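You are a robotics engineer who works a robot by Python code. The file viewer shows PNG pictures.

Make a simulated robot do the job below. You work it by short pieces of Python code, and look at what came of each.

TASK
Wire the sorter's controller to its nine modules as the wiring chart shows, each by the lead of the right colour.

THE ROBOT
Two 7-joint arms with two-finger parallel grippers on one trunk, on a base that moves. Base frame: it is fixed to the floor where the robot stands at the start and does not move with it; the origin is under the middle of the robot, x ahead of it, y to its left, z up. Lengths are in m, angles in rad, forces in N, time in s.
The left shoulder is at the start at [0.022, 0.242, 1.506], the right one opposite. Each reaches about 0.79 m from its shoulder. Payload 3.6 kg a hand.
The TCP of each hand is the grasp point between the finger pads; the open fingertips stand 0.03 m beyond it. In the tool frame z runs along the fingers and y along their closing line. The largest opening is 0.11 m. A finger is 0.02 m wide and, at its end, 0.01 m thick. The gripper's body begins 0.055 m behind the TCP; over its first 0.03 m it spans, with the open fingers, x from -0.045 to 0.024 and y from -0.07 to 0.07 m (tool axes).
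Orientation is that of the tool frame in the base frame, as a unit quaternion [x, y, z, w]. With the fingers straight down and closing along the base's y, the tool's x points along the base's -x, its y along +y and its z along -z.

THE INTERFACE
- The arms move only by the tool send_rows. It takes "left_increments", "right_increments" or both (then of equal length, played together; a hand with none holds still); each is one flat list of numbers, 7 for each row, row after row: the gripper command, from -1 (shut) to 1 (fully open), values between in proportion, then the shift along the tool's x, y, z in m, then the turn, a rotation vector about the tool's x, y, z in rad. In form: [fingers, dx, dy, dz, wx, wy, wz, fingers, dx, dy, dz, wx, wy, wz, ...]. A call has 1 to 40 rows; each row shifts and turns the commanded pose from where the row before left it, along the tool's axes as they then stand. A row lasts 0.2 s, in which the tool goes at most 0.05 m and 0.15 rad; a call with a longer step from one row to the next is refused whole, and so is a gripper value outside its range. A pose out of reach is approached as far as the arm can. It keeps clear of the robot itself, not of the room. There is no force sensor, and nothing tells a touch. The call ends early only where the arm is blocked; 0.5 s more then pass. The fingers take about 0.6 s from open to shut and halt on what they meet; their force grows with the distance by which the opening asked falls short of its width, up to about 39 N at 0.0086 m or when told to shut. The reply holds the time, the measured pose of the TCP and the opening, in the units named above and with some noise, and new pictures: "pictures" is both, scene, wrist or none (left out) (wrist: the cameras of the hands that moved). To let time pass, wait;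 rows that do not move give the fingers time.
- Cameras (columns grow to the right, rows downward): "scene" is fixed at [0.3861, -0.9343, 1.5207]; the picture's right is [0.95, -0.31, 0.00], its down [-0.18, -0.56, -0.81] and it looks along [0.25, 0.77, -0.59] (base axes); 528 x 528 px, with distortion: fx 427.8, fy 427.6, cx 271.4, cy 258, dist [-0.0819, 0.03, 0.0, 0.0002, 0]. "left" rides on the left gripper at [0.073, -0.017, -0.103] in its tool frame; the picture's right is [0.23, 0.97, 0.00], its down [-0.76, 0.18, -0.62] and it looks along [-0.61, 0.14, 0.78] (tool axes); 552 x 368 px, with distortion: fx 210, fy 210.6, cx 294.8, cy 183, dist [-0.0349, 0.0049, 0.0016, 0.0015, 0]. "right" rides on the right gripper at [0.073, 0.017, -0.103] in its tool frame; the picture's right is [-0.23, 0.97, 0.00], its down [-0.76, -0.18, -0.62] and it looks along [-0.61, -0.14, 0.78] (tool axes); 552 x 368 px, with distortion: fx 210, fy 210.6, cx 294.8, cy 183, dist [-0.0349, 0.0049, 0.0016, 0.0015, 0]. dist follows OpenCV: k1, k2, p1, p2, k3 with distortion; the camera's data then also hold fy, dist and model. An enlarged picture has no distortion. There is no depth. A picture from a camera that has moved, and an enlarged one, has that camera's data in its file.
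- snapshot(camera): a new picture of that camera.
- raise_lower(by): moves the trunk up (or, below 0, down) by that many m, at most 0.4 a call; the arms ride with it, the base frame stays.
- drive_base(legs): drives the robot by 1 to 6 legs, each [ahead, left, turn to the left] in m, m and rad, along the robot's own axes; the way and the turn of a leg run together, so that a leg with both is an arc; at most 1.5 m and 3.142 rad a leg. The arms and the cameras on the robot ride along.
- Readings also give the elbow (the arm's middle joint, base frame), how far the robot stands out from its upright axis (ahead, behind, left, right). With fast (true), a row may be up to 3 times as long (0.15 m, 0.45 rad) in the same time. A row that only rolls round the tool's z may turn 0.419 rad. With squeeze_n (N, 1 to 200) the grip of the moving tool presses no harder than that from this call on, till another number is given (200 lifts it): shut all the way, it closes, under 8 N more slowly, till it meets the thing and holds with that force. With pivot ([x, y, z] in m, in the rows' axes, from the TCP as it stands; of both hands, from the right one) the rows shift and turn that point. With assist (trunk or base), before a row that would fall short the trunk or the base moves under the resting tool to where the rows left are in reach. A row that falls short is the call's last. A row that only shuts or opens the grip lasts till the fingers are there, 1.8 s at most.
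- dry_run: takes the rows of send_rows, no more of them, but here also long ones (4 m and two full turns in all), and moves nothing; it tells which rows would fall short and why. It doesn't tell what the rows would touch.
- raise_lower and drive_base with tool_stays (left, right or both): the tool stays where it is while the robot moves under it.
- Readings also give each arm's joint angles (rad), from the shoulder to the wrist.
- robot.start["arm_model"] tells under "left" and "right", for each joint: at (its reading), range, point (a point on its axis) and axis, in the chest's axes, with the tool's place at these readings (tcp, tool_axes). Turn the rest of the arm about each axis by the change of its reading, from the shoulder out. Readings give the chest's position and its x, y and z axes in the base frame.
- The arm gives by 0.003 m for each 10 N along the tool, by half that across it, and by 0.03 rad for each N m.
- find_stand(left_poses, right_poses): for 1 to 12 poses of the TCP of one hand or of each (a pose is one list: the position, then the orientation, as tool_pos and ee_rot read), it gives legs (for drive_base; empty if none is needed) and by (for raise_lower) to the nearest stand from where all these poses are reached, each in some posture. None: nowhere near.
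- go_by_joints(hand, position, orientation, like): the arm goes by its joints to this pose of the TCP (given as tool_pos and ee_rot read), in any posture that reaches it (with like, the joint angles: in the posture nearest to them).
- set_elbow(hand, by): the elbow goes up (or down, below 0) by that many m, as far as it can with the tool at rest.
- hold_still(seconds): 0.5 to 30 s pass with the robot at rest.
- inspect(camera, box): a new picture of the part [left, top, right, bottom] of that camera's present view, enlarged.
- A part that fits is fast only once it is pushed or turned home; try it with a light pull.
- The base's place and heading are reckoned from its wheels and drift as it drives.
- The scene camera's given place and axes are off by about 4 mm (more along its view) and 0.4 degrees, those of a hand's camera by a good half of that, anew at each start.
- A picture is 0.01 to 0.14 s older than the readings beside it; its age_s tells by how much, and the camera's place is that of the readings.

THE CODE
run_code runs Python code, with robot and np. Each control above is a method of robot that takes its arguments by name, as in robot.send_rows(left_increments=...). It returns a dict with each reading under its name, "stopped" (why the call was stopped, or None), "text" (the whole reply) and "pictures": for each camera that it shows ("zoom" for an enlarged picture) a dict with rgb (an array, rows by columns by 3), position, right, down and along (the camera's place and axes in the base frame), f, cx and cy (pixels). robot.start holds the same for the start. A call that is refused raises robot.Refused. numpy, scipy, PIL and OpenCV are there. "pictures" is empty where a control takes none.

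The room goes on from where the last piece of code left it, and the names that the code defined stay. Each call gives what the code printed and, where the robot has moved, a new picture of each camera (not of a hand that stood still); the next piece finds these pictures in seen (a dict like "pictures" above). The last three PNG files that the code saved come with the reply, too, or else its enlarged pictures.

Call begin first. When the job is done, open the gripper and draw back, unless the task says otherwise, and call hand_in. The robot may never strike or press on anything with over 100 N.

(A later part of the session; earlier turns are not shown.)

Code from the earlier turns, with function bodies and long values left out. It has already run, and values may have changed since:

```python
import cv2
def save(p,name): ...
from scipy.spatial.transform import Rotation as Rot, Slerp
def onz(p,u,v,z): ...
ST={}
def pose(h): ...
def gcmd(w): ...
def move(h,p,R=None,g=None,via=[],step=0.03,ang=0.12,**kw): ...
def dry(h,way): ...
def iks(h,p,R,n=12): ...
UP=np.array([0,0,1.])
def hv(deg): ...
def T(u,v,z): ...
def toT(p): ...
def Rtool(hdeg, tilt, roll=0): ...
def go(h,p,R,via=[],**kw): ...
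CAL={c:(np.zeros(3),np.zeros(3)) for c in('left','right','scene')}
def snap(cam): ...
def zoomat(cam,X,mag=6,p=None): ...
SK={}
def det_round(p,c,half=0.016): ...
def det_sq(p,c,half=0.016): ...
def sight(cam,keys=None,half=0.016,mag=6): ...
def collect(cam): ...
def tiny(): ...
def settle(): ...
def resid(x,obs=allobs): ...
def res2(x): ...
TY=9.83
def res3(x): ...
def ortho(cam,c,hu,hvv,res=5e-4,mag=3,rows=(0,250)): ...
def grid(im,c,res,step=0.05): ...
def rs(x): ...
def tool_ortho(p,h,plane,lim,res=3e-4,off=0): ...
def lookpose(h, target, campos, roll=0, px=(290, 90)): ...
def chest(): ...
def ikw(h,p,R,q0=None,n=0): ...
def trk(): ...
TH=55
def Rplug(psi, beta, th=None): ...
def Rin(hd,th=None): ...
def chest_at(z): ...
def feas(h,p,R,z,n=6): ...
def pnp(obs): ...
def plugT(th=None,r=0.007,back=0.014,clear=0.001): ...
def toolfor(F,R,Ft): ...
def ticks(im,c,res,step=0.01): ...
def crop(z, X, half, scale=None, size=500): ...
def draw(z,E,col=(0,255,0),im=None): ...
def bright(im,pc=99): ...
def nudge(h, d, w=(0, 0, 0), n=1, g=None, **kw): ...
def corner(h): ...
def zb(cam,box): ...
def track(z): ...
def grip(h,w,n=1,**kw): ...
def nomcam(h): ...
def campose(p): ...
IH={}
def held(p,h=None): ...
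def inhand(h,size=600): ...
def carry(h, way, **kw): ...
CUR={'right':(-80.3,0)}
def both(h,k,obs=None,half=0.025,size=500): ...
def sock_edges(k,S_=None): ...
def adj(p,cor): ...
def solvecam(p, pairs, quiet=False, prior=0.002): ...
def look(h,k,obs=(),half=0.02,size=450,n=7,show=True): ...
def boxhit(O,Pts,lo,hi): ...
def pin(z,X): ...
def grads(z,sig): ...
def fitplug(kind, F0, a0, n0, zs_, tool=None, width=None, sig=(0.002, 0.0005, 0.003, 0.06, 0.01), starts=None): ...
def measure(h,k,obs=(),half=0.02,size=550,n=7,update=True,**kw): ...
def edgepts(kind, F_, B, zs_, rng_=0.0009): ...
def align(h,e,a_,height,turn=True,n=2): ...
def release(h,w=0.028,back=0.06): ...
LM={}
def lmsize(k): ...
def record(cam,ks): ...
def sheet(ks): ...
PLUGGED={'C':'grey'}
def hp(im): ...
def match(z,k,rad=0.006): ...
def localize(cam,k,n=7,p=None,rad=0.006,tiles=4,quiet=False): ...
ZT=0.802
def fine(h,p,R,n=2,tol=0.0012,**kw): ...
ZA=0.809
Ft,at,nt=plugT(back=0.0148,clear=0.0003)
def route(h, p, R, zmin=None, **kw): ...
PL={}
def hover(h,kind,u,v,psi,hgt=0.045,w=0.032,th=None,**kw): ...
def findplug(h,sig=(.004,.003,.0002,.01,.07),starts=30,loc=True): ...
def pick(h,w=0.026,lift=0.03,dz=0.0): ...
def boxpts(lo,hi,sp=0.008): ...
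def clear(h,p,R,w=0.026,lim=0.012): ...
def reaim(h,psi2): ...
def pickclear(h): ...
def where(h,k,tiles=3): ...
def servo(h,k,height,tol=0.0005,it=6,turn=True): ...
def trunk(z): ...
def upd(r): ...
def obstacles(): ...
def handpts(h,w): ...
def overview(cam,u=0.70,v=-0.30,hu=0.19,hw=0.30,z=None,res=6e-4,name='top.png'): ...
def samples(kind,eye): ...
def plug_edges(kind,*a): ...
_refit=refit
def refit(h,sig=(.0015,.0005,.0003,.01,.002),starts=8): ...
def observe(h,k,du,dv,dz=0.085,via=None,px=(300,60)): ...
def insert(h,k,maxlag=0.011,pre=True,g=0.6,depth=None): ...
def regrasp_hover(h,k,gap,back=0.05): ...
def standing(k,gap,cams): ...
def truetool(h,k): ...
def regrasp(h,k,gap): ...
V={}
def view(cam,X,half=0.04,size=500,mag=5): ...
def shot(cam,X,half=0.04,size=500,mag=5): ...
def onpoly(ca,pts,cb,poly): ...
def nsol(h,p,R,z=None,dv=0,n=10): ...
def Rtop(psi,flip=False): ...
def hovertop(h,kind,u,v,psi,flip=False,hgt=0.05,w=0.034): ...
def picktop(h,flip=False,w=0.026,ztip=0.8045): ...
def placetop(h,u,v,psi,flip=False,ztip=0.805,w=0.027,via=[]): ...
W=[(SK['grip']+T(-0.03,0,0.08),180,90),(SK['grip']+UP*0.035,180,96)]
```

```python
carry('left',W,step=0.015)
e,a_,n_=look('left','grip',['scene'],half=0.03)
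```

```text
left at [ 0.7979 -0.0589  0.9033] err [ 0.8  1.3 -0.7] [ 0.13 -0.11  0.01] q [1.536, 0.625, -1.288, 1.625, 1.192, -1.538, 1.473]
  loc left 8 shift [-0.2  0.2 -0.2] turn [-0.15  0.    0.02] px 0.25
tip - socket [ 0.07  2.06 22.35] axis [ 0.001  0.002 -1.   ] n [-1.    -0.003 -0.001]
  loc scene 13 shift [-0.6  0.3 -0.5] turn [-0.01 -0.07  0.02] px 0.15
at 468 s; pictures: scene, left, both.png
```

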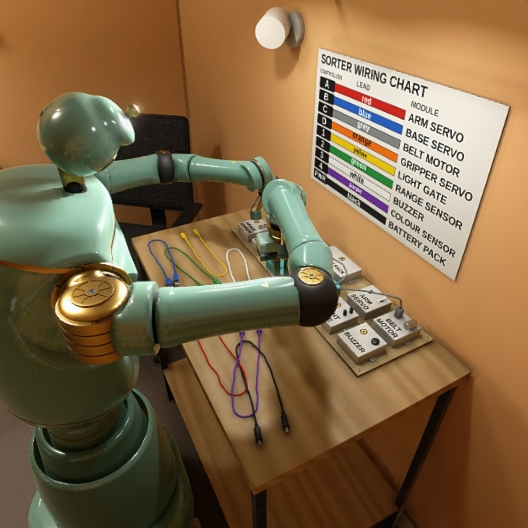

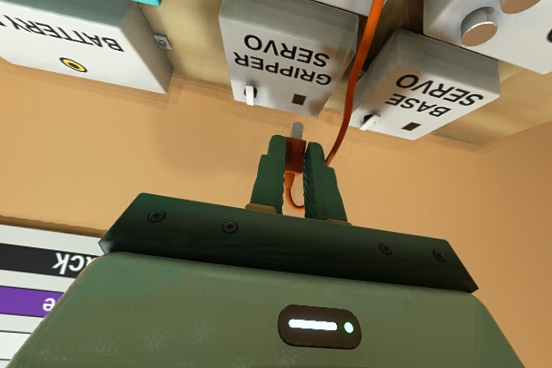

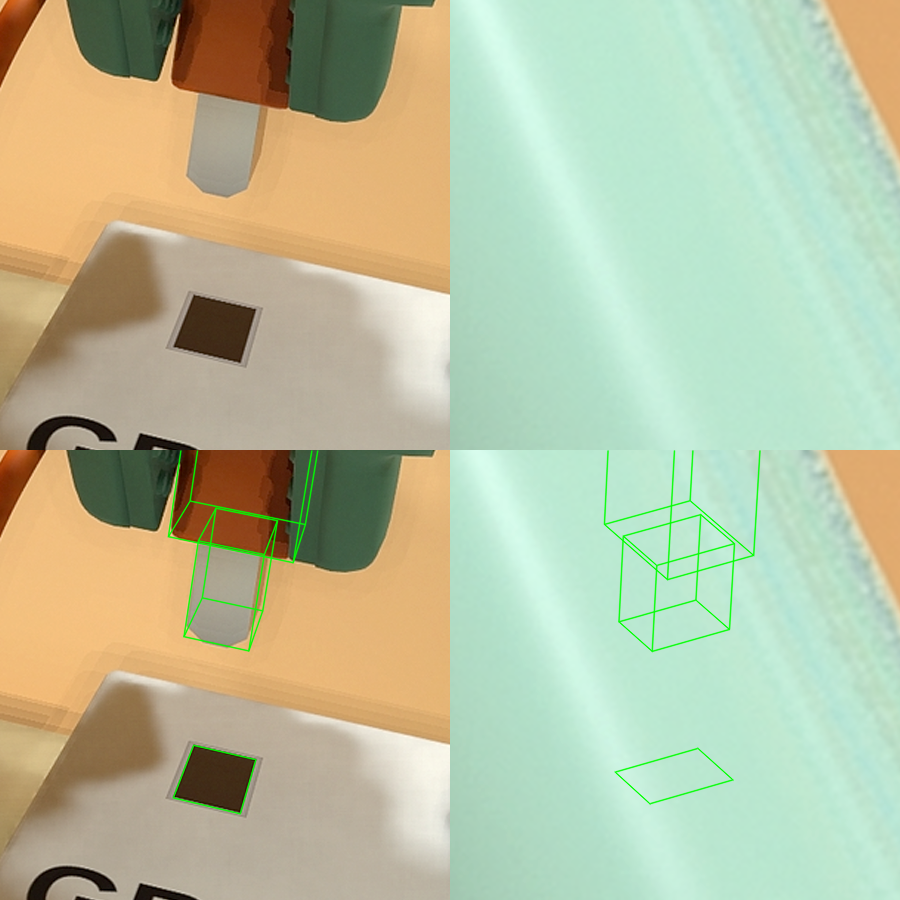

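```python
ok=insert('left','grip');print(ok)
e,a_,n_=look('left','grip',half=0.022)
```

```text
[('pre', [0.6, -1.0, 7.4], [0.001, 0.002]), (0.0, [0.2, -0.1, 5.4]), (0.0, [-0.8, -1.3, 2.2]), (0.0, [0.5, 0.2, 1.4]), (0.8, [0.5, -0.5, -0.8]), (1.5, [0.1, -0.2, -3.1]), (2.4, [-0.2, -0.2, -6.2]), (5.1, [0.1, -0.2, -7.5]), (4.4, [-0.2, -0.2, -12.2]), (6.2, [-0.2, -0.3, -12.4]), (8.1, [-0.2, -0.3, -12.5])]
lag 8.1 deepest -12.5 under a light pull [ -0.33  -0.26 -12.33]
True
  loc left 7 shift [-0.1  0.6 -0. ] turn [-0.1   0.02  0.01] px 0.3
tip - socket [ -0.3   -0.27 -12.35] axis [ 0.007  0.003 -1.   ] n [-1.    -0.004 -0.007]
at 483 s; pictures: scene, left, both.png
```

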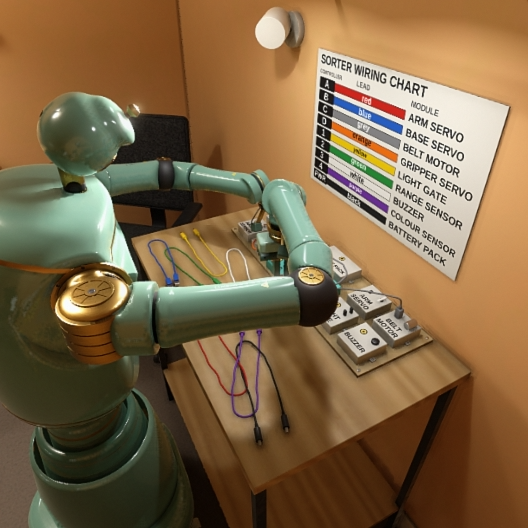

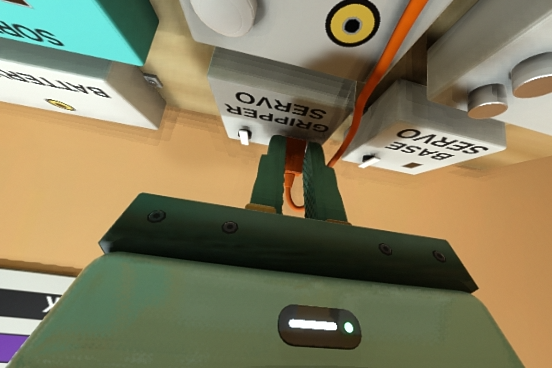

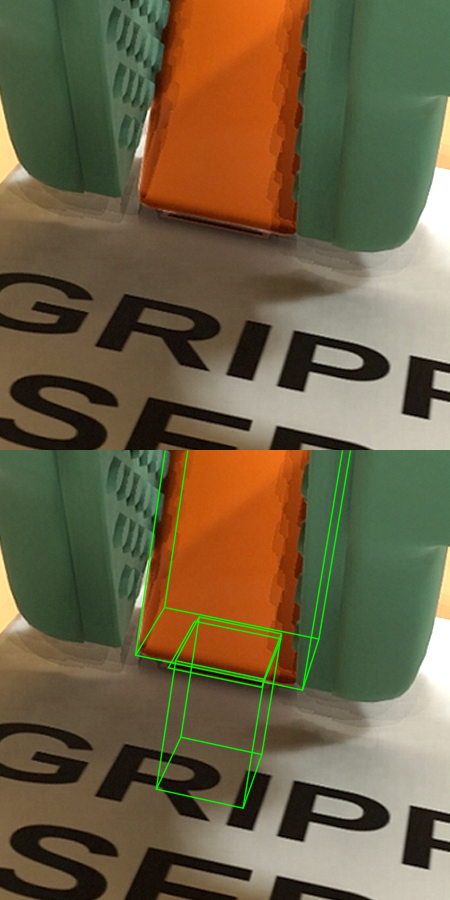

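```python
release('left',0.028,0.07);PLUGGED['grip']='orange'
A=[shot('left',SK['grip']+UP*.02,0.04,mag=4)]
go('left',T(0.58,0.05,1.03),Rtool(0,20))
trunk(1.15)
placetop('right',0.598,-0.315,-85)
A+=[shot('right',T(0.598,-0.30,ZA),0.06,mag=2.5)];save(np.hstack(A),'l1.png')
R=Rplug(-90,0);p=toolfor(T(0.598,-0.315,ZA),R,Ft)
for z in(1.1,1.15,1.2): print(z,[q_.round(2) for q_ in nsol('left',p,R,z,n=20)][:3])
R=Rin(-90);p=toolfor(SK['D'],R,Ft);print([q_.round(2) for q_ in nsol('left',p,R,1.1,n=20)][:3],clear('left',p,R,0.012))
```

```text
left at [0.58   0.0516 1.0302] err [-0.2  1.6  0.2] [-0.06 -0.35 -0.06] q [1.95, 1.18, -1.25, 2.22, 2.293, -2.122, 1.773]
chest [ 0.1759 -0.2339  1.1497]
right at [ 0.5975 -0.3025  0.8566] err [ 1.  -1.3  1.6] [ 0.11 -0.23 -0.04] q [1.461, 0.37, -1.499, 1.641, 1.894, -1.881, 0.187]
1.1 [array([ 1.  ,  0.42, -1.01,  1.73,  1.7 , -1.14,  2.81]), array([ 0.55, -0.32, -0.12,  1.73,  1.49, -2.24,  2.83]), array([ 1.85,  0.41, -2.14,  1.73,  2.78, -0.22,  1.86])]
1.15 [array([ 1.62,  0.38, -2.07,  1.54,  2.78, -0.31,  1.78]), array([ 0.51, -0.25, -0.13,  1.54,  1.4 , -2.  ,  2.59]), array([ 1.06,  0.43, -1.27,  1.54,  1.83, -0.88,  2.54])]
1.2 [array([ 1.4 ,  0.33, -1.98,  1.33,  2.78, -0.43,  1.7 ]), array([ 0.88,  0.32, -1.12,  1.33,  1.84, -0.97,  2.35]), array([ 1.4 ,  0.33, -1.98,  1.33,  2.78, -0.43,  1.7 ])]
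[array([ 1.17, -0.32, -0.05,  1.01,  1.22, -2.19, -0.37]), array([ 1.32,  0.03, -0.78,  1.01,  1.73, -1.76, -0.32]), array([ 1.93,  0.11, -2.1 ,  1.01,  2.78, -0.96, -0.81])] [('fing', 'reliefC', np.float64(2.2)), ('fing', 'ctrl', np.float64(4.7)), ('fing', 'plugC', np.float64(5.6))]
at 497 s; pictures: scene, right, left, l1.png
```

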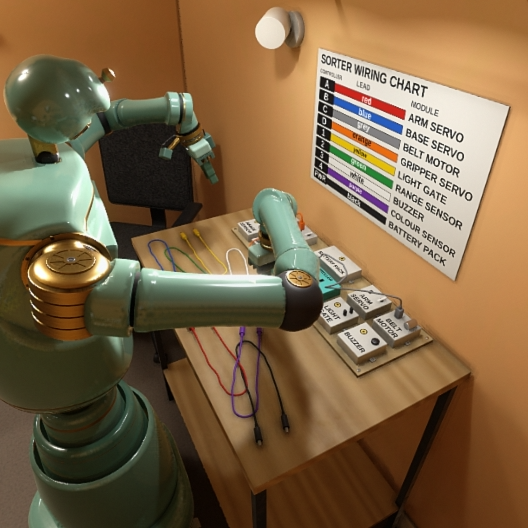

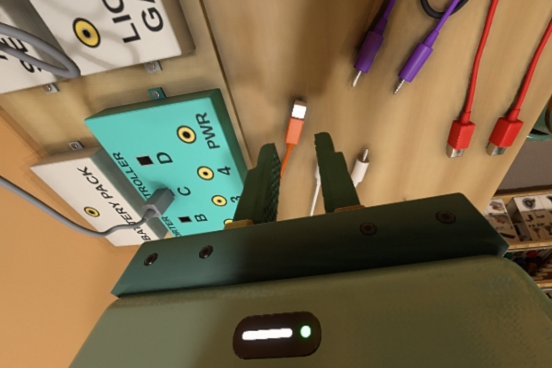

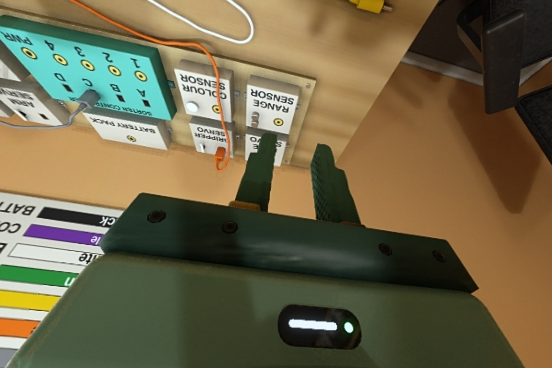

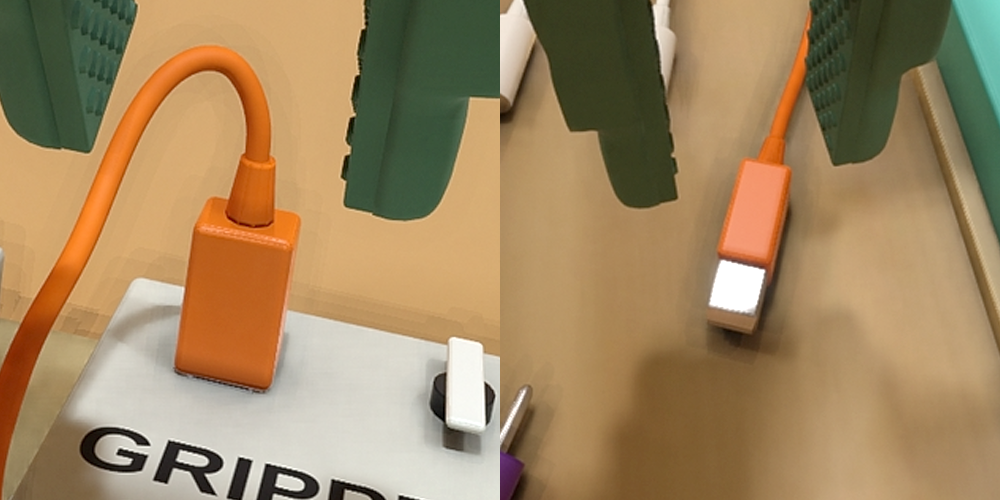

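```python
def remap(cams=('left','right'),k='C'):
    global TY
    ds=[];ys=[]
    for cam in cams:
        p=snap(cam);cor=localize(cam,k,p=p,rad=0.014)
        if not np.any(cor[0]): continue
        c=SK['3'];ds.append(p['position']+cor[1].T@(c-p['position']-cor[0])-c);ys.append(-Rot.from_matrix(cor[1]).as_rotvec()[2])
    d=np.mean(ds,0)*[1,1,0];y=float(np.mean(ys));c=SK['3'].copy();Rz=Rot.from_rotvec([0,0,y]).as_matrix()
    for D_ in(SK,LM):
        for j in D_: D_[j]=c+d+Rz@(D_[j]-c)
    TY+=np.degrees(y)
    p=snap('scene');o,Rc=p['raw'];R2=Rz@np.stack([p['right'],p['down'],p['along']],1);o2=c+d+Rz@(p['position']-c)
    CAL['scene']=(Rc.T@(o2-o),Rot.from_matrix(Rc.T@R2).as_rotvec())
    global TO
    TO=c+d+Rz@(TO-c);print('map moved',(toT(d+TO)*1000).round(1),round(np.degrees(y),2))
TO=np.zeros(3)
def Tp(u,v,z): return TO+T(u,v,z)
print(ST['robot x, y, heading'])
go('right',T(0.58,-0.38,1.02),Rtool(0,10),via=[(T(0.6,-0.33,1.0),Rtop(-100))],g=1)
grip('left',0.11)
hd=ST['robot x, y, heading'][2];dlt=T(-0.003,0.10,0)
r=upd(robot.drive_base(legs=[[float(dlt[0]*np.cos(hd)+dlt[1]*np.sin(hd)),float(-dlt[0]*np.sin(hd)+dlt[1]*np.cos(hd)),0]]));print(r['stopped'],r['robot x, y, heading'],toT(chest()[0]));settle()
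for cam in('left','right'): localize(cam,'C',rad=0.014)
tiny()
```

```text
[0.1477, -0.2097, 0.155]
right at [ 0.5785 -0.3794  1.0203] err [-1.6  0.3  0.3] [ 0.07 -0.13  0.08] q [2.073, 0.658, -1.752, 2.004, 2.166, -1.724, 1.841]
None [0.1254, -0.1113, 0.151] [ 0.1716 -0.1331  1.1506]
  loc left 25 shift [-1.1  1.6  0. ] turn [ 0.06 -0.12  0.16] px 0.39
  loc right 38 shift [0.3 0.7 0.1] turn [-0.04 -0.07  0.08] px 0.24
at 505 s; pictures: scene, right, left, t.png
```

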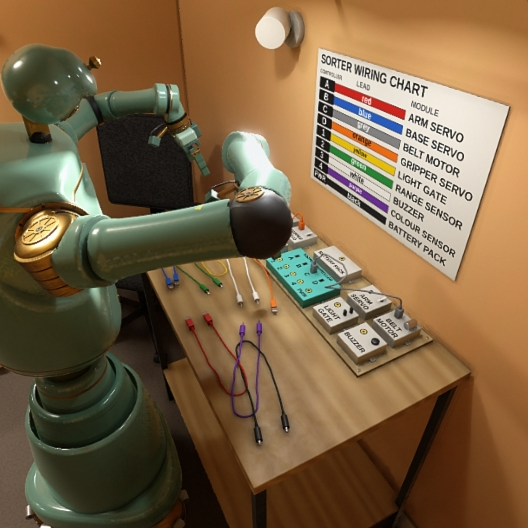

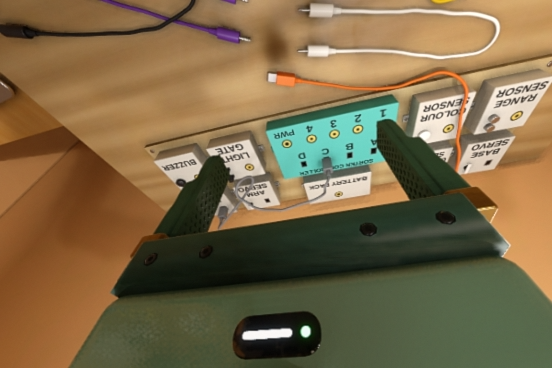

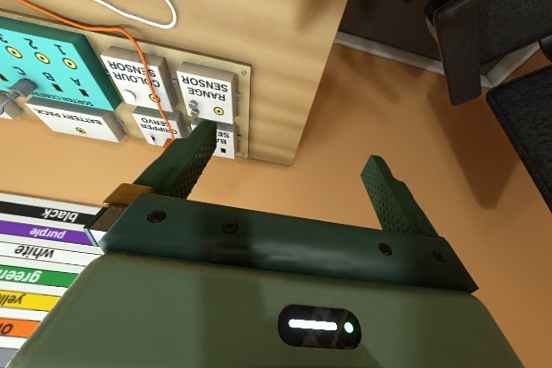

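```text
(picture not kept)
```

```python
p=snap('right');F=onz(p,277,78,ZA);B=onz(p,296,81,ZA);print(toT(F),np.degrees(np.arctan2(*toT(F-B)[[1,0]])))
def setth(th):
    global TH,Ft,at,nt
    TH=th;Ft,at,nt=plugT(th,back=0.0033+0.02*np.cos(np.radians(th)),clear=0.0003)
_refit0=_refit
def pick(h,w=0.026,lift=0.03,dz=0.0):
    kind,F,psi=PL[h];R=Rplug(psi,0);p=toolfor(F,R,Ft)+UP*dz
    if not go(h,p+UP*0.018,R,g=gcmd(w),step=0.015): return
    settle();fine(h,p+UP*0.018,R,n=1)
    move(h,p,R,step=0.005);settle()
    def cz_():
        pc=snap(h);cor=localize(h,F,p=pc,quiet=True);p0,R0=campose(pc);cz=(p0+cor[0]+R0@[-.01,0,.03])[2]
        return cz if np.any(cor[0]) else (cz+corner(h)[2])/2,p0+cor[0]
    cz,p0=cz_();off=(p0-p)*[1,1,0];print('corner z',round(cz,4),'off',(toT(off)*1000).round(1))
    if abs(cz-(ZT+dz))>0.0013 or abs(off@hv(TY+psi))>0.0015:
        nudge(h,UP*(ZT+dz-cz)-off*0.8,n=2);settle();cz,p0=cz_();print('corner z',round(cz,4),(toT(p0-p)*1000).round(1))
    grip(h,0.017);wd=grip(h,0.0,2)
    nudge(h,UP*lift,n=4);settle();CUR[h]=(psi,0);print('width',wd,ST[h+'_width'])
    IH[h]=(kind,Ft+nt*(ZA-cz-0.0067),at,nt);refit(h)
    return True
for th in(55,50,47):
    setth(th)
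    for psi in(-100,-92):
        PL['right']=('sq',F,-107);reaim('right',psi);print(th,psi,pickclear('right'))
setth(50);hover('right','sq',*toT(F)[:2],-100)
```

```text
[ 0.5955 -0.3039  0.809 ] -112.77477594686395
55 -100 [('body', 'ctrl', np.float64(0.7)), ('fing', 'table', np.float64(1.7))]
55 -92 [('body', 'ctrl', np.float64(0.7)), ('fing', 'table', np.float64(1.7))]
50 -100 [('fing', 'table', np.float64(1.7)), ('body', 'ctrl', np.float64(7.3))]
50 -92 [('fing', 'table', np.float64(1.7)), ('body', 'ctrl', np.float64(7.3))]
47 -100 [('fing', 'table', np.float64(1.7)), ('body', 'ctrl', np.float64(11.1))]
47 -92 [('fing', 'table', np.float64(1.7)), ('body', 'ctrl', np.float64(11.1))]
  no: right hand would fall short: row 7 (row 7: joint 5 at its end (1 is at the shoulder); short by 0.001 m and 0.052 rad; another posture of the arm reaches the last pose; with assist the robot looks for a place from which the rows ar
  no: right hand would fall short: row 9, 10, 11, 12, 13, 14, 15, 16, 17, 18, 19, 20, 21, 22, 23 (row 9: joint 3, 7 at its end (1 is at the shoulder); short by 0.001 m and 0.262 rad; another posture of the arm reaches the last pose; wit
NOT MOVED
at 505 s; pictures: scene
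```

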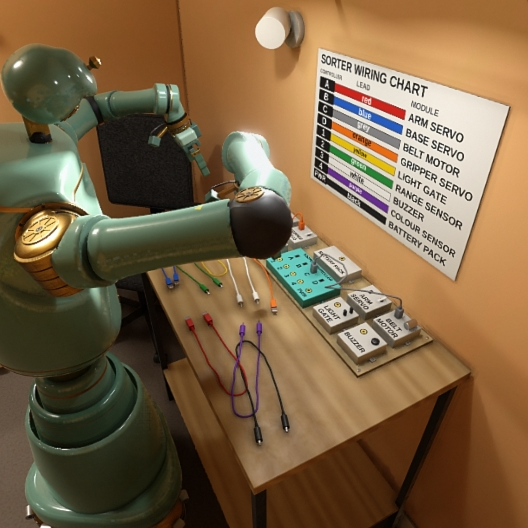

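```python
def route(h,p,R,zmin=None,**kw):
    p0,R0=pose(h)
    sw=cv2.Rodrigues(np.cross(R0[:,2],R[:,2])/max(1e-9,np.linalg.norm(np.cross(R0[:,2],R[:,2])))*np.arccos(np.clip(R0[:,2]@R[:,2],-1,1)))[0]
    rv=Rot.from_matrix(sw).as_rotvec();M=(sw@R0).T@R;tw=np.arctan2(M[1,0],M[0,0]);msgs=[]
    for zb_ in([zmin] if zmin else [0.97,0.92]):
      a=np.r_[p0[:2],max(p0[2],zmin or 0.96)];b=np.r_[p[:2],max(p[2],zb_)]
      for t_ in(tw,tw-2*np.pi*np.sign(tw)):
        for late in(1,2.5):
            n=int(max(abs(t_),np.linalg.norm(rv)*late)/0.45)+2
            W=[(a,R0)]+[(a+(b-a)*i/n,Rot.from_rotvec(rv*(i/n)**late).as_matrix()@R0@Rot.from_rotvec([0,0,t_*i/n]).as_matrix()) for i in range(1,n+1)]
            t=dry(h,W+[(p,R)])
            if 'every row' in t: r=go(h,p,R,via=W,**kw);settle();return r
            msgs.append(t[20:150])
    print('NOT MOVED',*msgs,sep='\n  ');return None
hover('right','sq',*toT(F)[:2],-100)
```

```text
right at [ 0.6005 -0.2735  0.8736] err [-0.3 -0.6 -0.6] [ 0.13  0.08 -0.05] q [1.759, -0.028, -2.135, 1.208, 2.541, -2.442, 0.717]
  fit 0.550 [ 2.73  1.2  -0.13] [  0.1 -11.1]
  fit 0.548 [2.68 1.18 0.18] [  0.3 -11.1]
  fit 0.534 [2.01 1.36 0.1 ] [ -0.3 -10.8]
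plug [ 0.5962 -0.3068  0.8089] -111.1
at 510 s; pictures: scene, right, plug.png
```

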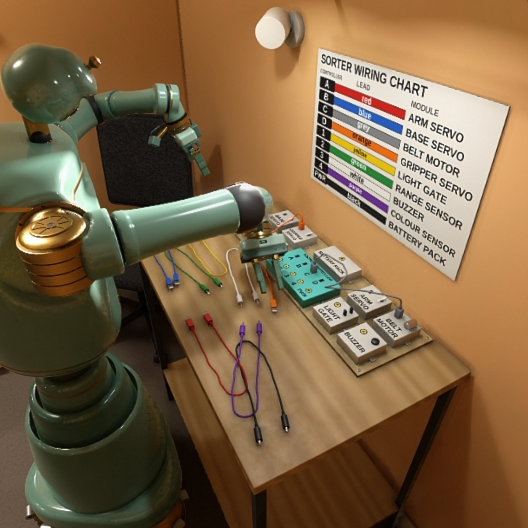

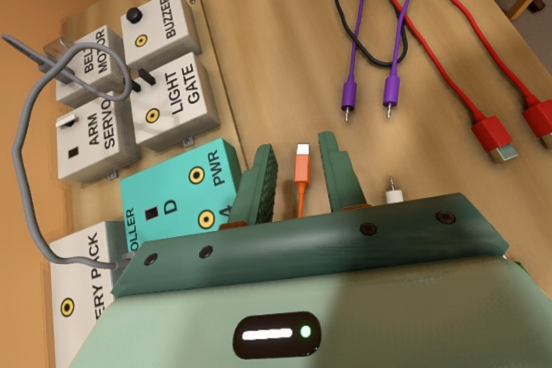

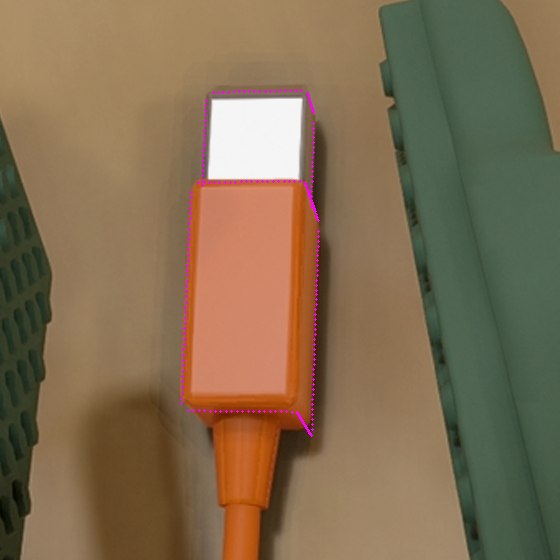

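```python
reaim('right',-100);print(pickclear('right'))
if pick('right',w=0.028):
    carry('right',[(T(0.61,-0.31,0.90),-98,30),(T(0.66,-0.31,0.95),-90,90)],step=0.02,ang=0.1)
    trunk(1.11)
    carry('right',[(SK['D']+UP*0.085+T(-0.01,-0.01,0),-90,90),(SK['D']+UP*0.04,-90,90)],step=0.015)
    print(clear('right',toolfor(SK['D'],Rin(90),Ft),Rin(90),0.026,0.04))
    observe('left','D',-0.23,0.13,0.11)
    e,a_,n_=measure('right','D',['left'],sig=(.0015,.0005,.0015,.04,.003),starts=6)
```

```text
[('fing', 'table', np.float64(1.7)), ('body', 'ctrl', np.float64(7.3))]
right at [ 0.6061 -0.2749  0.8487] err [1.3 0.7 1.5] [-0.05 -0.17 -0.2 ] q [1.679, -0.044, -2.128, 1.127, 2.457, -2.421, 0.679]
corner z 0.8016 off [-1.1  2.2 -0. ]
corner z 0.8026 [-0.2  0.2  0.3]
width 0.0119 0.0119
  fit 0.633 [-1.83 -0.07 -0.28] [0.3 0.1]
  fit 0.632 [-1.82 -0.06 -0.35] [0.2 0.1]
  fit 0.618 [-2.03  0.04 -0.04] [0.2 0. ]
in hand a,y,n [14.3  0.1  6.1]
right at [ 0.6597 -0.33    0.9794] err [-0.5  0.8 -1.5] [ 0.21 -0.28 -0.01] q [1.353, 0.784, -1.025, 1.497, 2.347, -1.672, -0.476]
chest [ 0.1871 -0.1341  1.1104]
right at [ 0.735  -0.3144  0.9083] err [-3.2  1.1 -0.1] [-0.21  0.41 -0.09] q [1.431, 0.56, -1.016, 1.115, 2.304, -1.74, -0.611]
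[('fing', 'ctrl', np.float64(4.7)), ('fing', 'plugC', np.float64(28.4)), ('fing', 'battm', np.float64(28.5)), ('cam', 'lightknob', np.float64(29.0)), ('fing', 'reliefC', np.float64(32.0)), ('fing', 'plate', np.float64(34.2))]
left at [ 0.6224 -0.2181  0.9621] err [-0.5 -1.3 -1.8] [ 0.04 -0.33 -0.21] q [1.45, 0.281, -1.433, 2.063, 0.745, -1.578, 1.707]
  loc right 14 shift [0.4 1.4 0.2] turn [ 0.23 -0.1   0.07] px 0.66
  loc left 31 shift [-0.8  0.9  0.9] turn [0.04 0.   0.22] px 0.47
  fit 0.596 [-0.17 -0.19  0.27] [-0.   0.1]
  fit 0.592 [-0.17 -0.19  0.28] [-0.   0.1]
  fit 0.592 [-0.18 -0.18  0.28] [-0.1  0.2]
tip - socket [-3.43  1.46 27.61] axis [-0.002 -0.005 -1.   ] | in hand a,n from corner 14.2 6.4 pitch 0.3
at 533 s; pictures: scene, right, left, held.png, both.png
```

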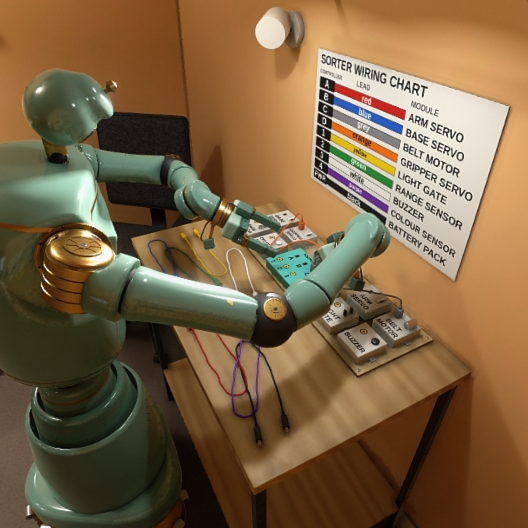

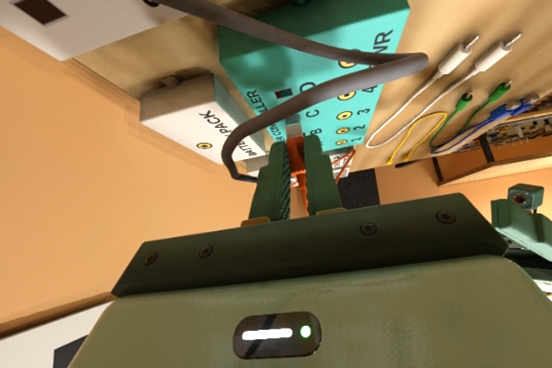

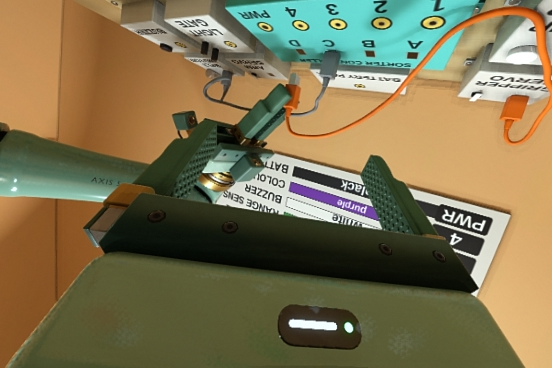

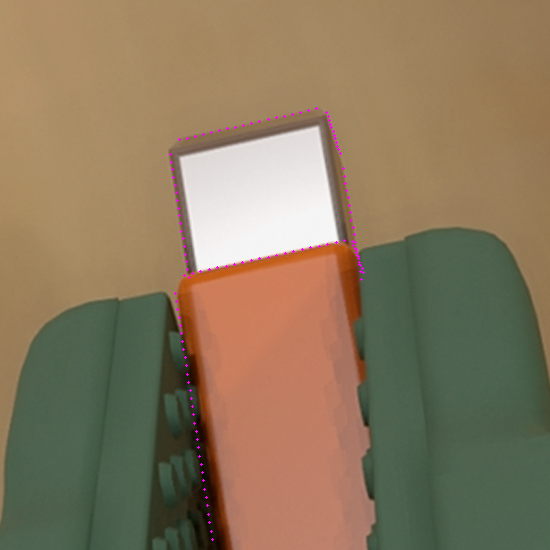

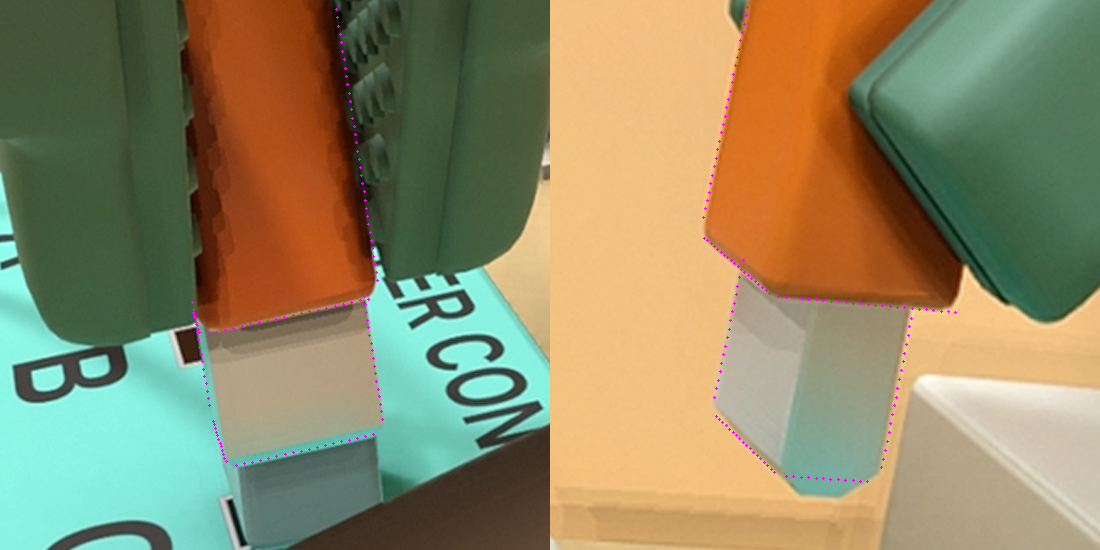

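```python
ok=insert('right','D');print(ok)
e,a_,n_=look('right','D',['left'])
```

```text
[('pre', [2.2, 1.3, 7.3], [-0.002, -0.006]), (0.0, [0.2, 0.3, 4.4]), (0.0, [-0.1, -0.3, 1.2]), (0.3, [0.2, 0.2, -1.5]), (1.5, [-0.0, 0.2, -3.3]), (2.0, [-0.1, 0.1, -6.8]), (4.6, [-0.1, 0.2, -8.3]), (4.2, [-0.1, 0.1, -12.6]), (6.1, [-0.1, 0.1, -12.7]), (8.0, [-0.1, 0.2, -12.8])]
lag 8.0 deepest -12.8 under a light pull [ -0.08   0.04 -12.61]
True
  loc right 13 shift [-0.5  0.6  0.1] turn [ 0.16 -0.06  0.11] px 0.45
tip - socket [ -0.07  -0.11 -12.56] axis [-0.    -0.004 -1.   ] n [-0.001 -1.     0.004]
  loc left 29 shift [-0.8  0.9  0.8] turn [ 0.04 -0.01  0.22] px 0.41
at 549 s; pictures: scene, right, both.png
```

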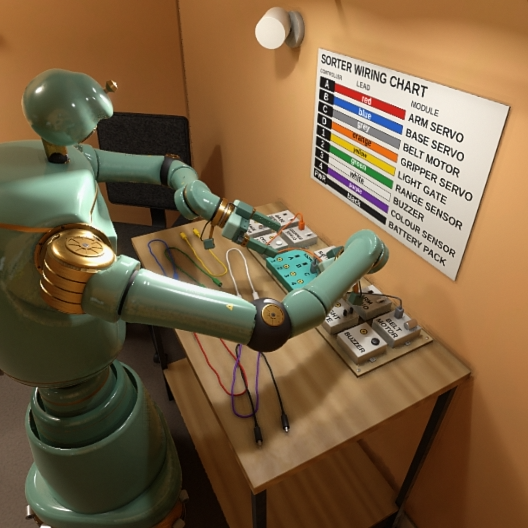

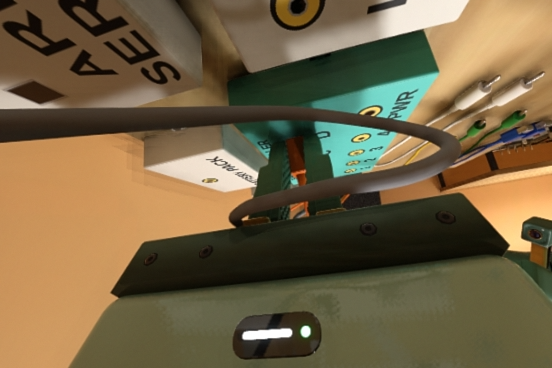

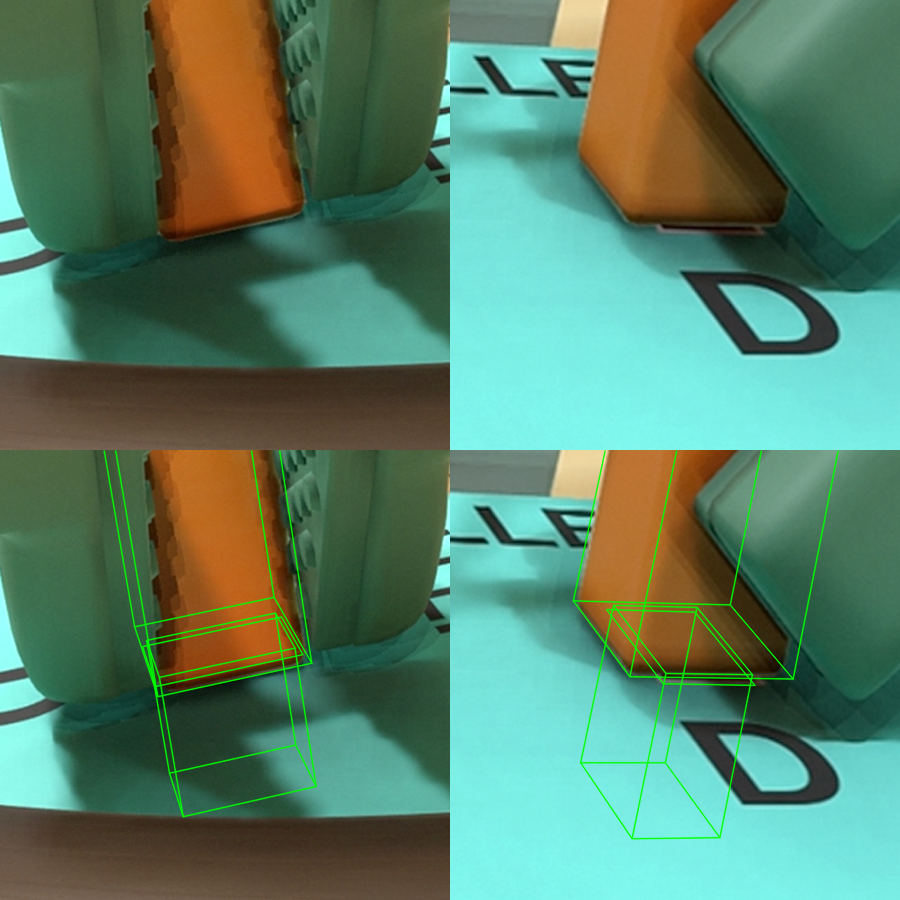

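```python
release('right',0.026,0.06);PLUGGED['D']='orange'
nudge('right',T(-0.01,-0.02,0.06),n=5);settle()
A=shot('left',SK['D']+UP*.05,0.13,600,mag=1.5);save(A,'l1.png')
setth(55)
go('left',T(0.50,0.02,1.02),Rtool(0,5),via=[(T(0.58,-0.1,1.02),Rtool(-20,35))])
trunk(1.17)
route('right',T(0.62,-0.30,1.05),Rtool(0,12),g=1)
overview('right',u=0.74,v=-0.24,hu=0.15,hw=0.34,res=7e-4)
overview('left',u=0.49,v=-0.04,hu=0.14,hw=0.24,z=ZA,res=5e-4,name='top2.png')
```

```text
left at [0.5001 0.0196 1.0209] err [ 0.2 -0.4  0.9] [-0.32  0.02  0.04] q [2.028, 0.796, -1.435, 2.281, 2.508, -2.073, 2.229]
chest [ 0.1665 -0.1337  1.1679]
right at [ 0.6211 -0.3014  1.0515] err [ 1.3 -1.2  1.5] [0.44 0.17 0.14] q [1.958, 0.66, -1.621, 1.817, 2.154, -1.836, 1.714]
at 564 s; pictures: scene, right, left, l1.png, top.png, top2.png
```

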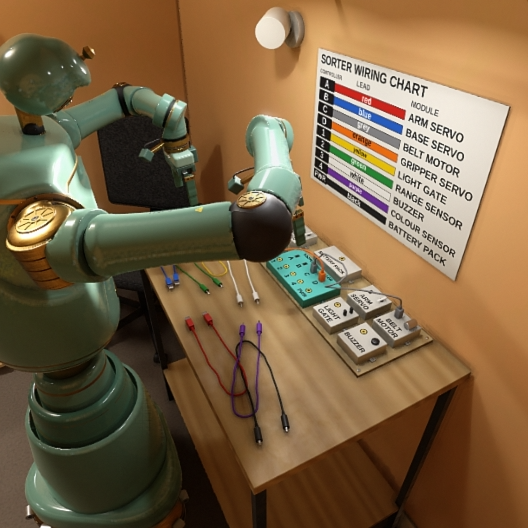

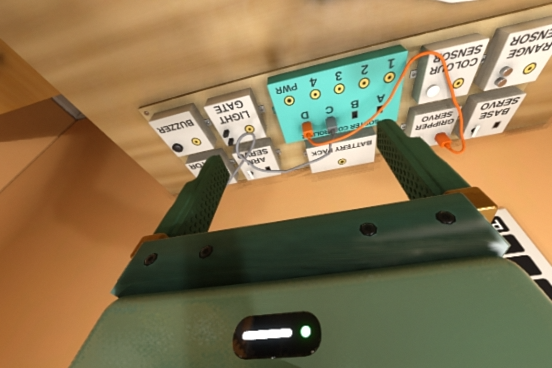

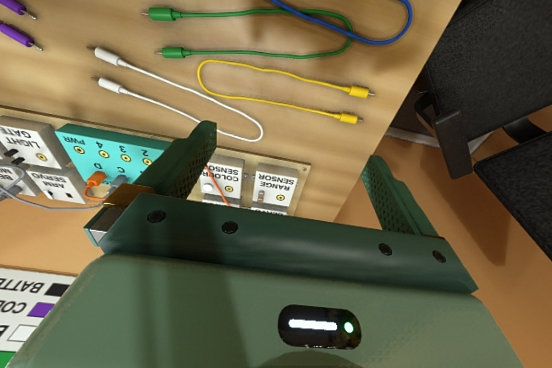

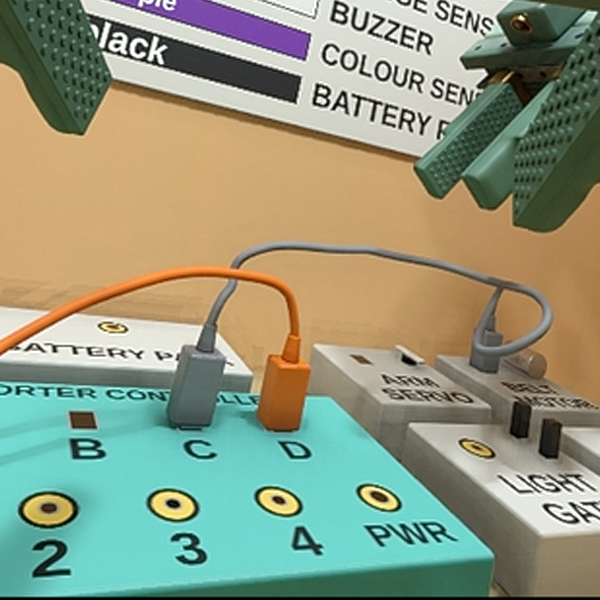

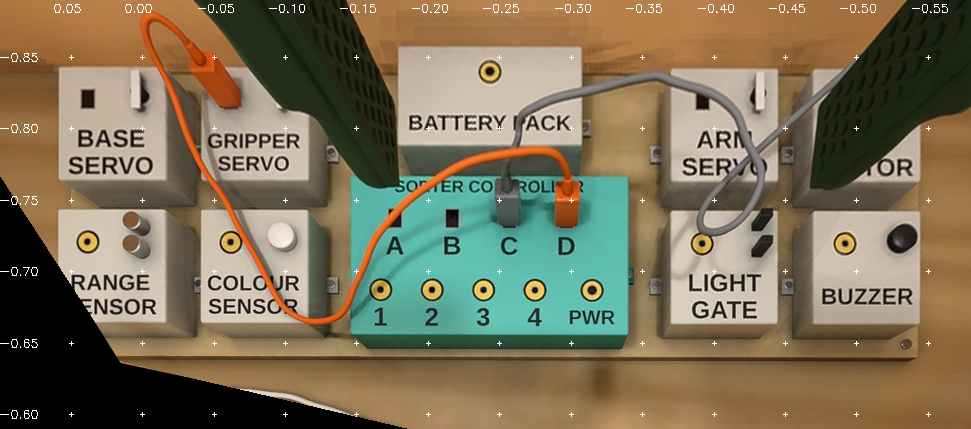

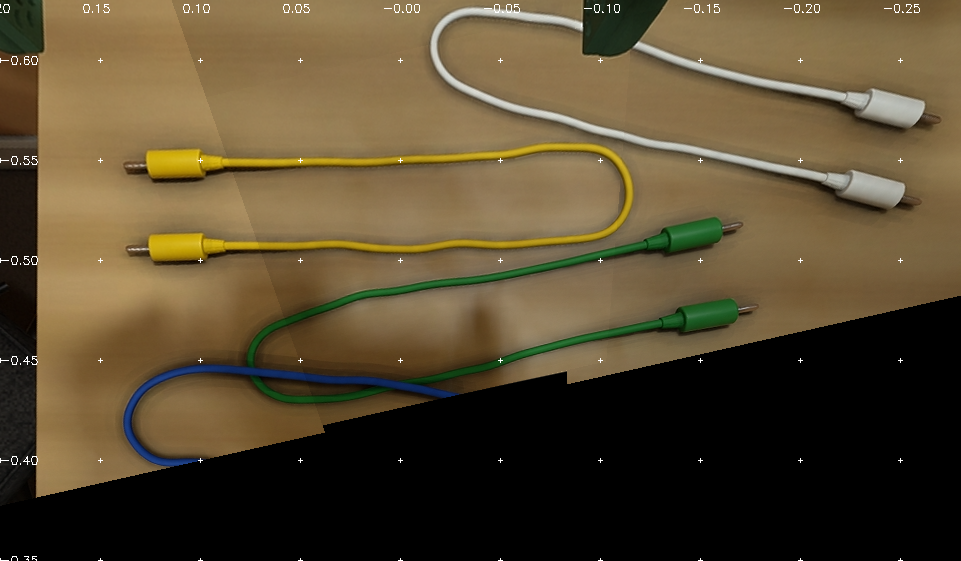

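```python
go('right',T(0.58,-0.38,1.04),Rtool(20,15))
route('left',T(0.665,-0.127,0.915),Rtool(-90,0),g=gcmd(0.03))
Xc=T(0.665,-0.125,0.845)
save(np.hstack([shot('left',Xc,0.05,mag=3),shot('right',Xc,0.05,mag=5)]),'l1.png')
```

```text
right at [ 0.5814 -0.3775  1.0382] err [ 0.9  2.7 -1.8] [-0.28 -0.19  0.19] q [1.848, 0.997, -1.51, 2.061, 2.08, -1.785, 1.253]
left at [ 0.667  -0.1298  0.9137] err [ 2.5 -2.4 -1.3] [0.4  0.12 0.15] q [1.349, 0.051, -1.103, 1.152, 1.824, -2.243, 0.204]
at 570 s; pictures: scene, right, left, l1.png
```

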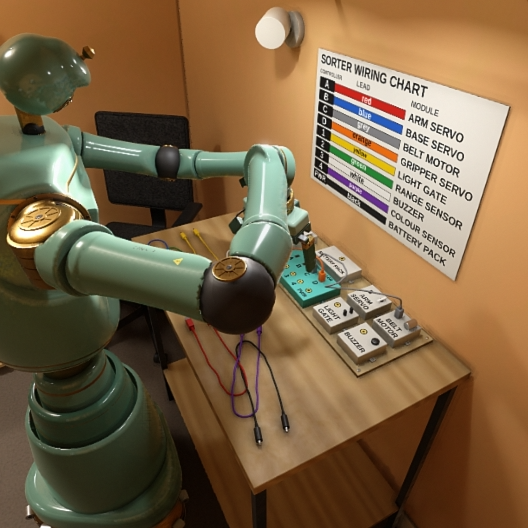

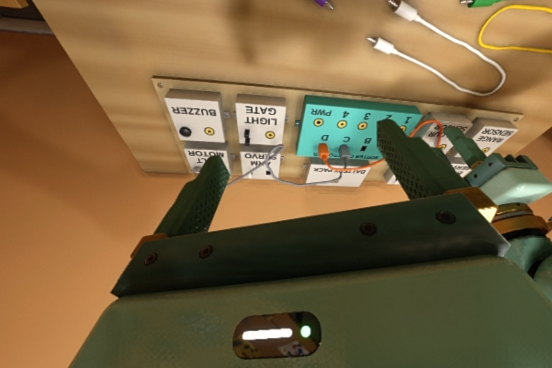

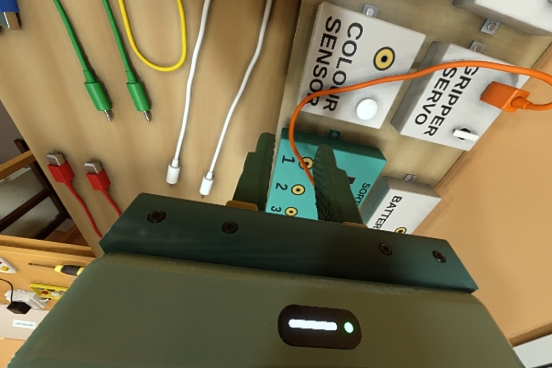

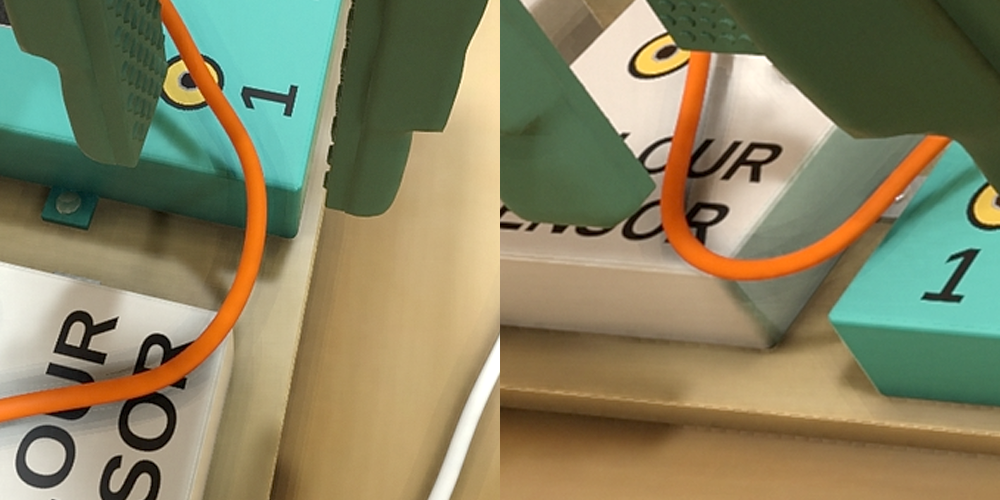

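```python
Xs_=onpoly(V['left'],[(232,310),(252,255),(256,200)],V['right'],[(180,230),(205,260),(250,270),(300,260),(350,230),(400,185),(440,145)])
R_=Rtool(-90,0);tp=T(toT(Xs_[1])[0],-0.128,max(0.836,Xs_[1][2]-0.006));print(toT(tp),clear('left',tp+UP*.03,R_,0.028))
go('left',tp+UP*0.045,R_,step=0.01);settle();fine('left',tp+UP*.045,R_,n=1)
go('left',tp+UP*0.03,R_,step=0.006);settle();w=grip('left',0.001,3);print(w)
if w>0.002:
    def lean(R,deg): return Rot.from_rotvec(hv(TY+90)*np.radians(-deg)).as_matrix()@R
    go('left',T(0.70,-0.13,0.93)+UP*.03,R_,step=0.012)
    go('left',T(0.77,-0.14,0.96)-lean(R_,15)[:,2]*.03,lean(R_,15),step=0.012)
    R2=lean(R_,35);pe=T(0.855,-0.145,0.84)-R2[:,2]*.03;print(clear('left',pe,R2,0.016,0.025))
    trunk(1.11)
    go('left',pe,R2,via=[(pe+T(-0.01,0,0.07),R2)],step=0.012);settle()
    save(shot('right',T(0.78,-0.17,0.87),0.16,600,mag=2),'l1.png')
```

```text
(232, 310) [ 0.665 -0.112  0.847] 0.0
(252, 255) [ 0.665 -0.126  0.84 ] 0.0
(256, 200) [ 0.666 -0.137  0.843] 0.0
[ 0.6646 -0.128   0.836 ] [('fing', 'colourm', np.float64(4.8)), ('fing', 'ctrl', np.float64(6.0))]
left at [ 0.6631 -0.1256  0.8805] err [-1.9  2.2 -0.5] [-0.03  0.32  0.31] q [1.281, 0.063, -1.103, 1.152, 1.731, -2.166, 0.14]
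left at [ 0.6644 -0.1294  0.8669] err [ 0.  -1.4  0.9] [ 0.28 -0.38 -0.17] q [1.262, 0.047, -1.11, 1.129, 1.674, -2.122, 0.098]
0.0028
left at [ 0.6996 -0.1266  0.9598] err [-1.   3.3 -0.2] [-0.34  0.13  0.31] q [1.471, -0.014, -1.056, 0.955, 1.869, -2.276, 0.115]
left at [ 0.7664 -0.1426  0.9888] err [ 4.6 -1.9 -0.2] [ 0.18  0.18 -0.15] q [1.569, -0.126, -1.054, 0.717, 1.496, -1.941, -0.199]
[('fing', 'wall', np.float64(13.0)), ('fing', 'gripm', np.float64(21.8)), ('fing', 'plate', np.float64(21.9)), ('fing', 'battm', np.float64(23.0)), ('fing', 'gripknob', np.float64(24.8))]
chest [ 0.1887 -0.1351  1.1088]
left at [ 0.8394 -0.1477  0.8649] err [ 2.1 -2.4  0.3] [-0.03  0.16 -0.06] q [1.496, -0.112, -1.169, 0.721, 1.002, -1.41, -0.309]
at 586 s; pictures: scene, left, l1.png
```

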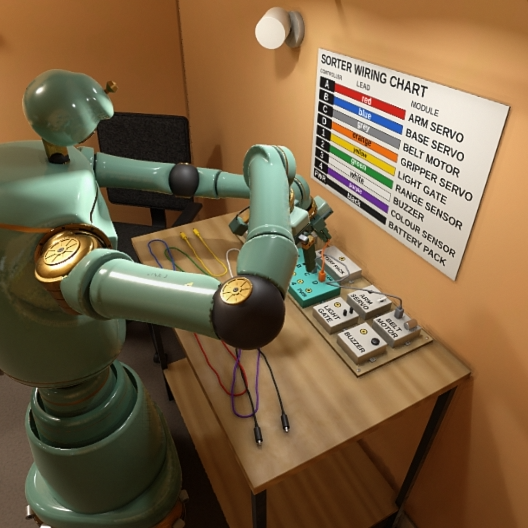

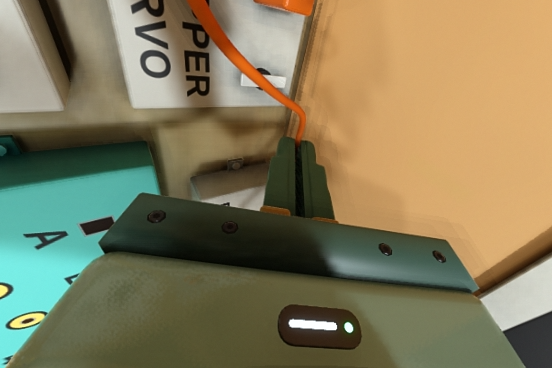

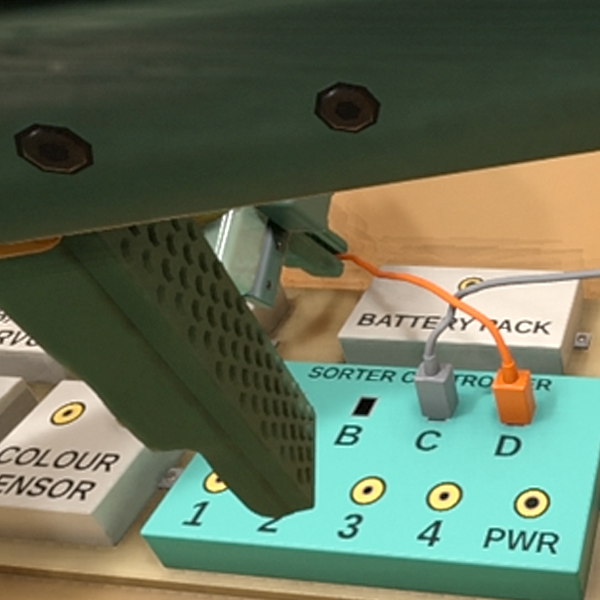

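```python
grip('left',0.016,2);R=pose('left')[1];nudge('left',-R[:,2]*0.05,n=6);nudge('left',-R[:,2]*0.07,n=3)
route('left',T(0.58,-0.03,1.04),Rtool(0,15),g=1)
overview('left',u=0.76,v=-0.14,hu=0.13,hw=0.26,res=6e-4)
trunk(1.25)
route('left',T(0.44,-0.04,0.98),Rtool(0,-8),g=1)
overview('left',u=0.42,v=-0.07,hu=0.07,hw=0.08,z=ZA,res=2e-4,name='top2.png')
```

```text
left at [ 0.5796 -0.0312  1.0405] err [-0.2 -1.3  0.5] [-0.04 -0.12  0.24] q [1.939, 0.579, -1.328, 2.035, 2.349, -2.225, 2.26]
chest [ 0.143  -0.1355  1.2446]
left at [ 0.4419 -0.0399  0.9792] err [ 1.8  0.4 -0.8] [ 0.24 -0.15  0.04] q [1.33, 0.574, -1.475, 2.126, 2.091, -2.023, 2.236]
at 600 s; pictures: scene, left, top.png, top2.png
```

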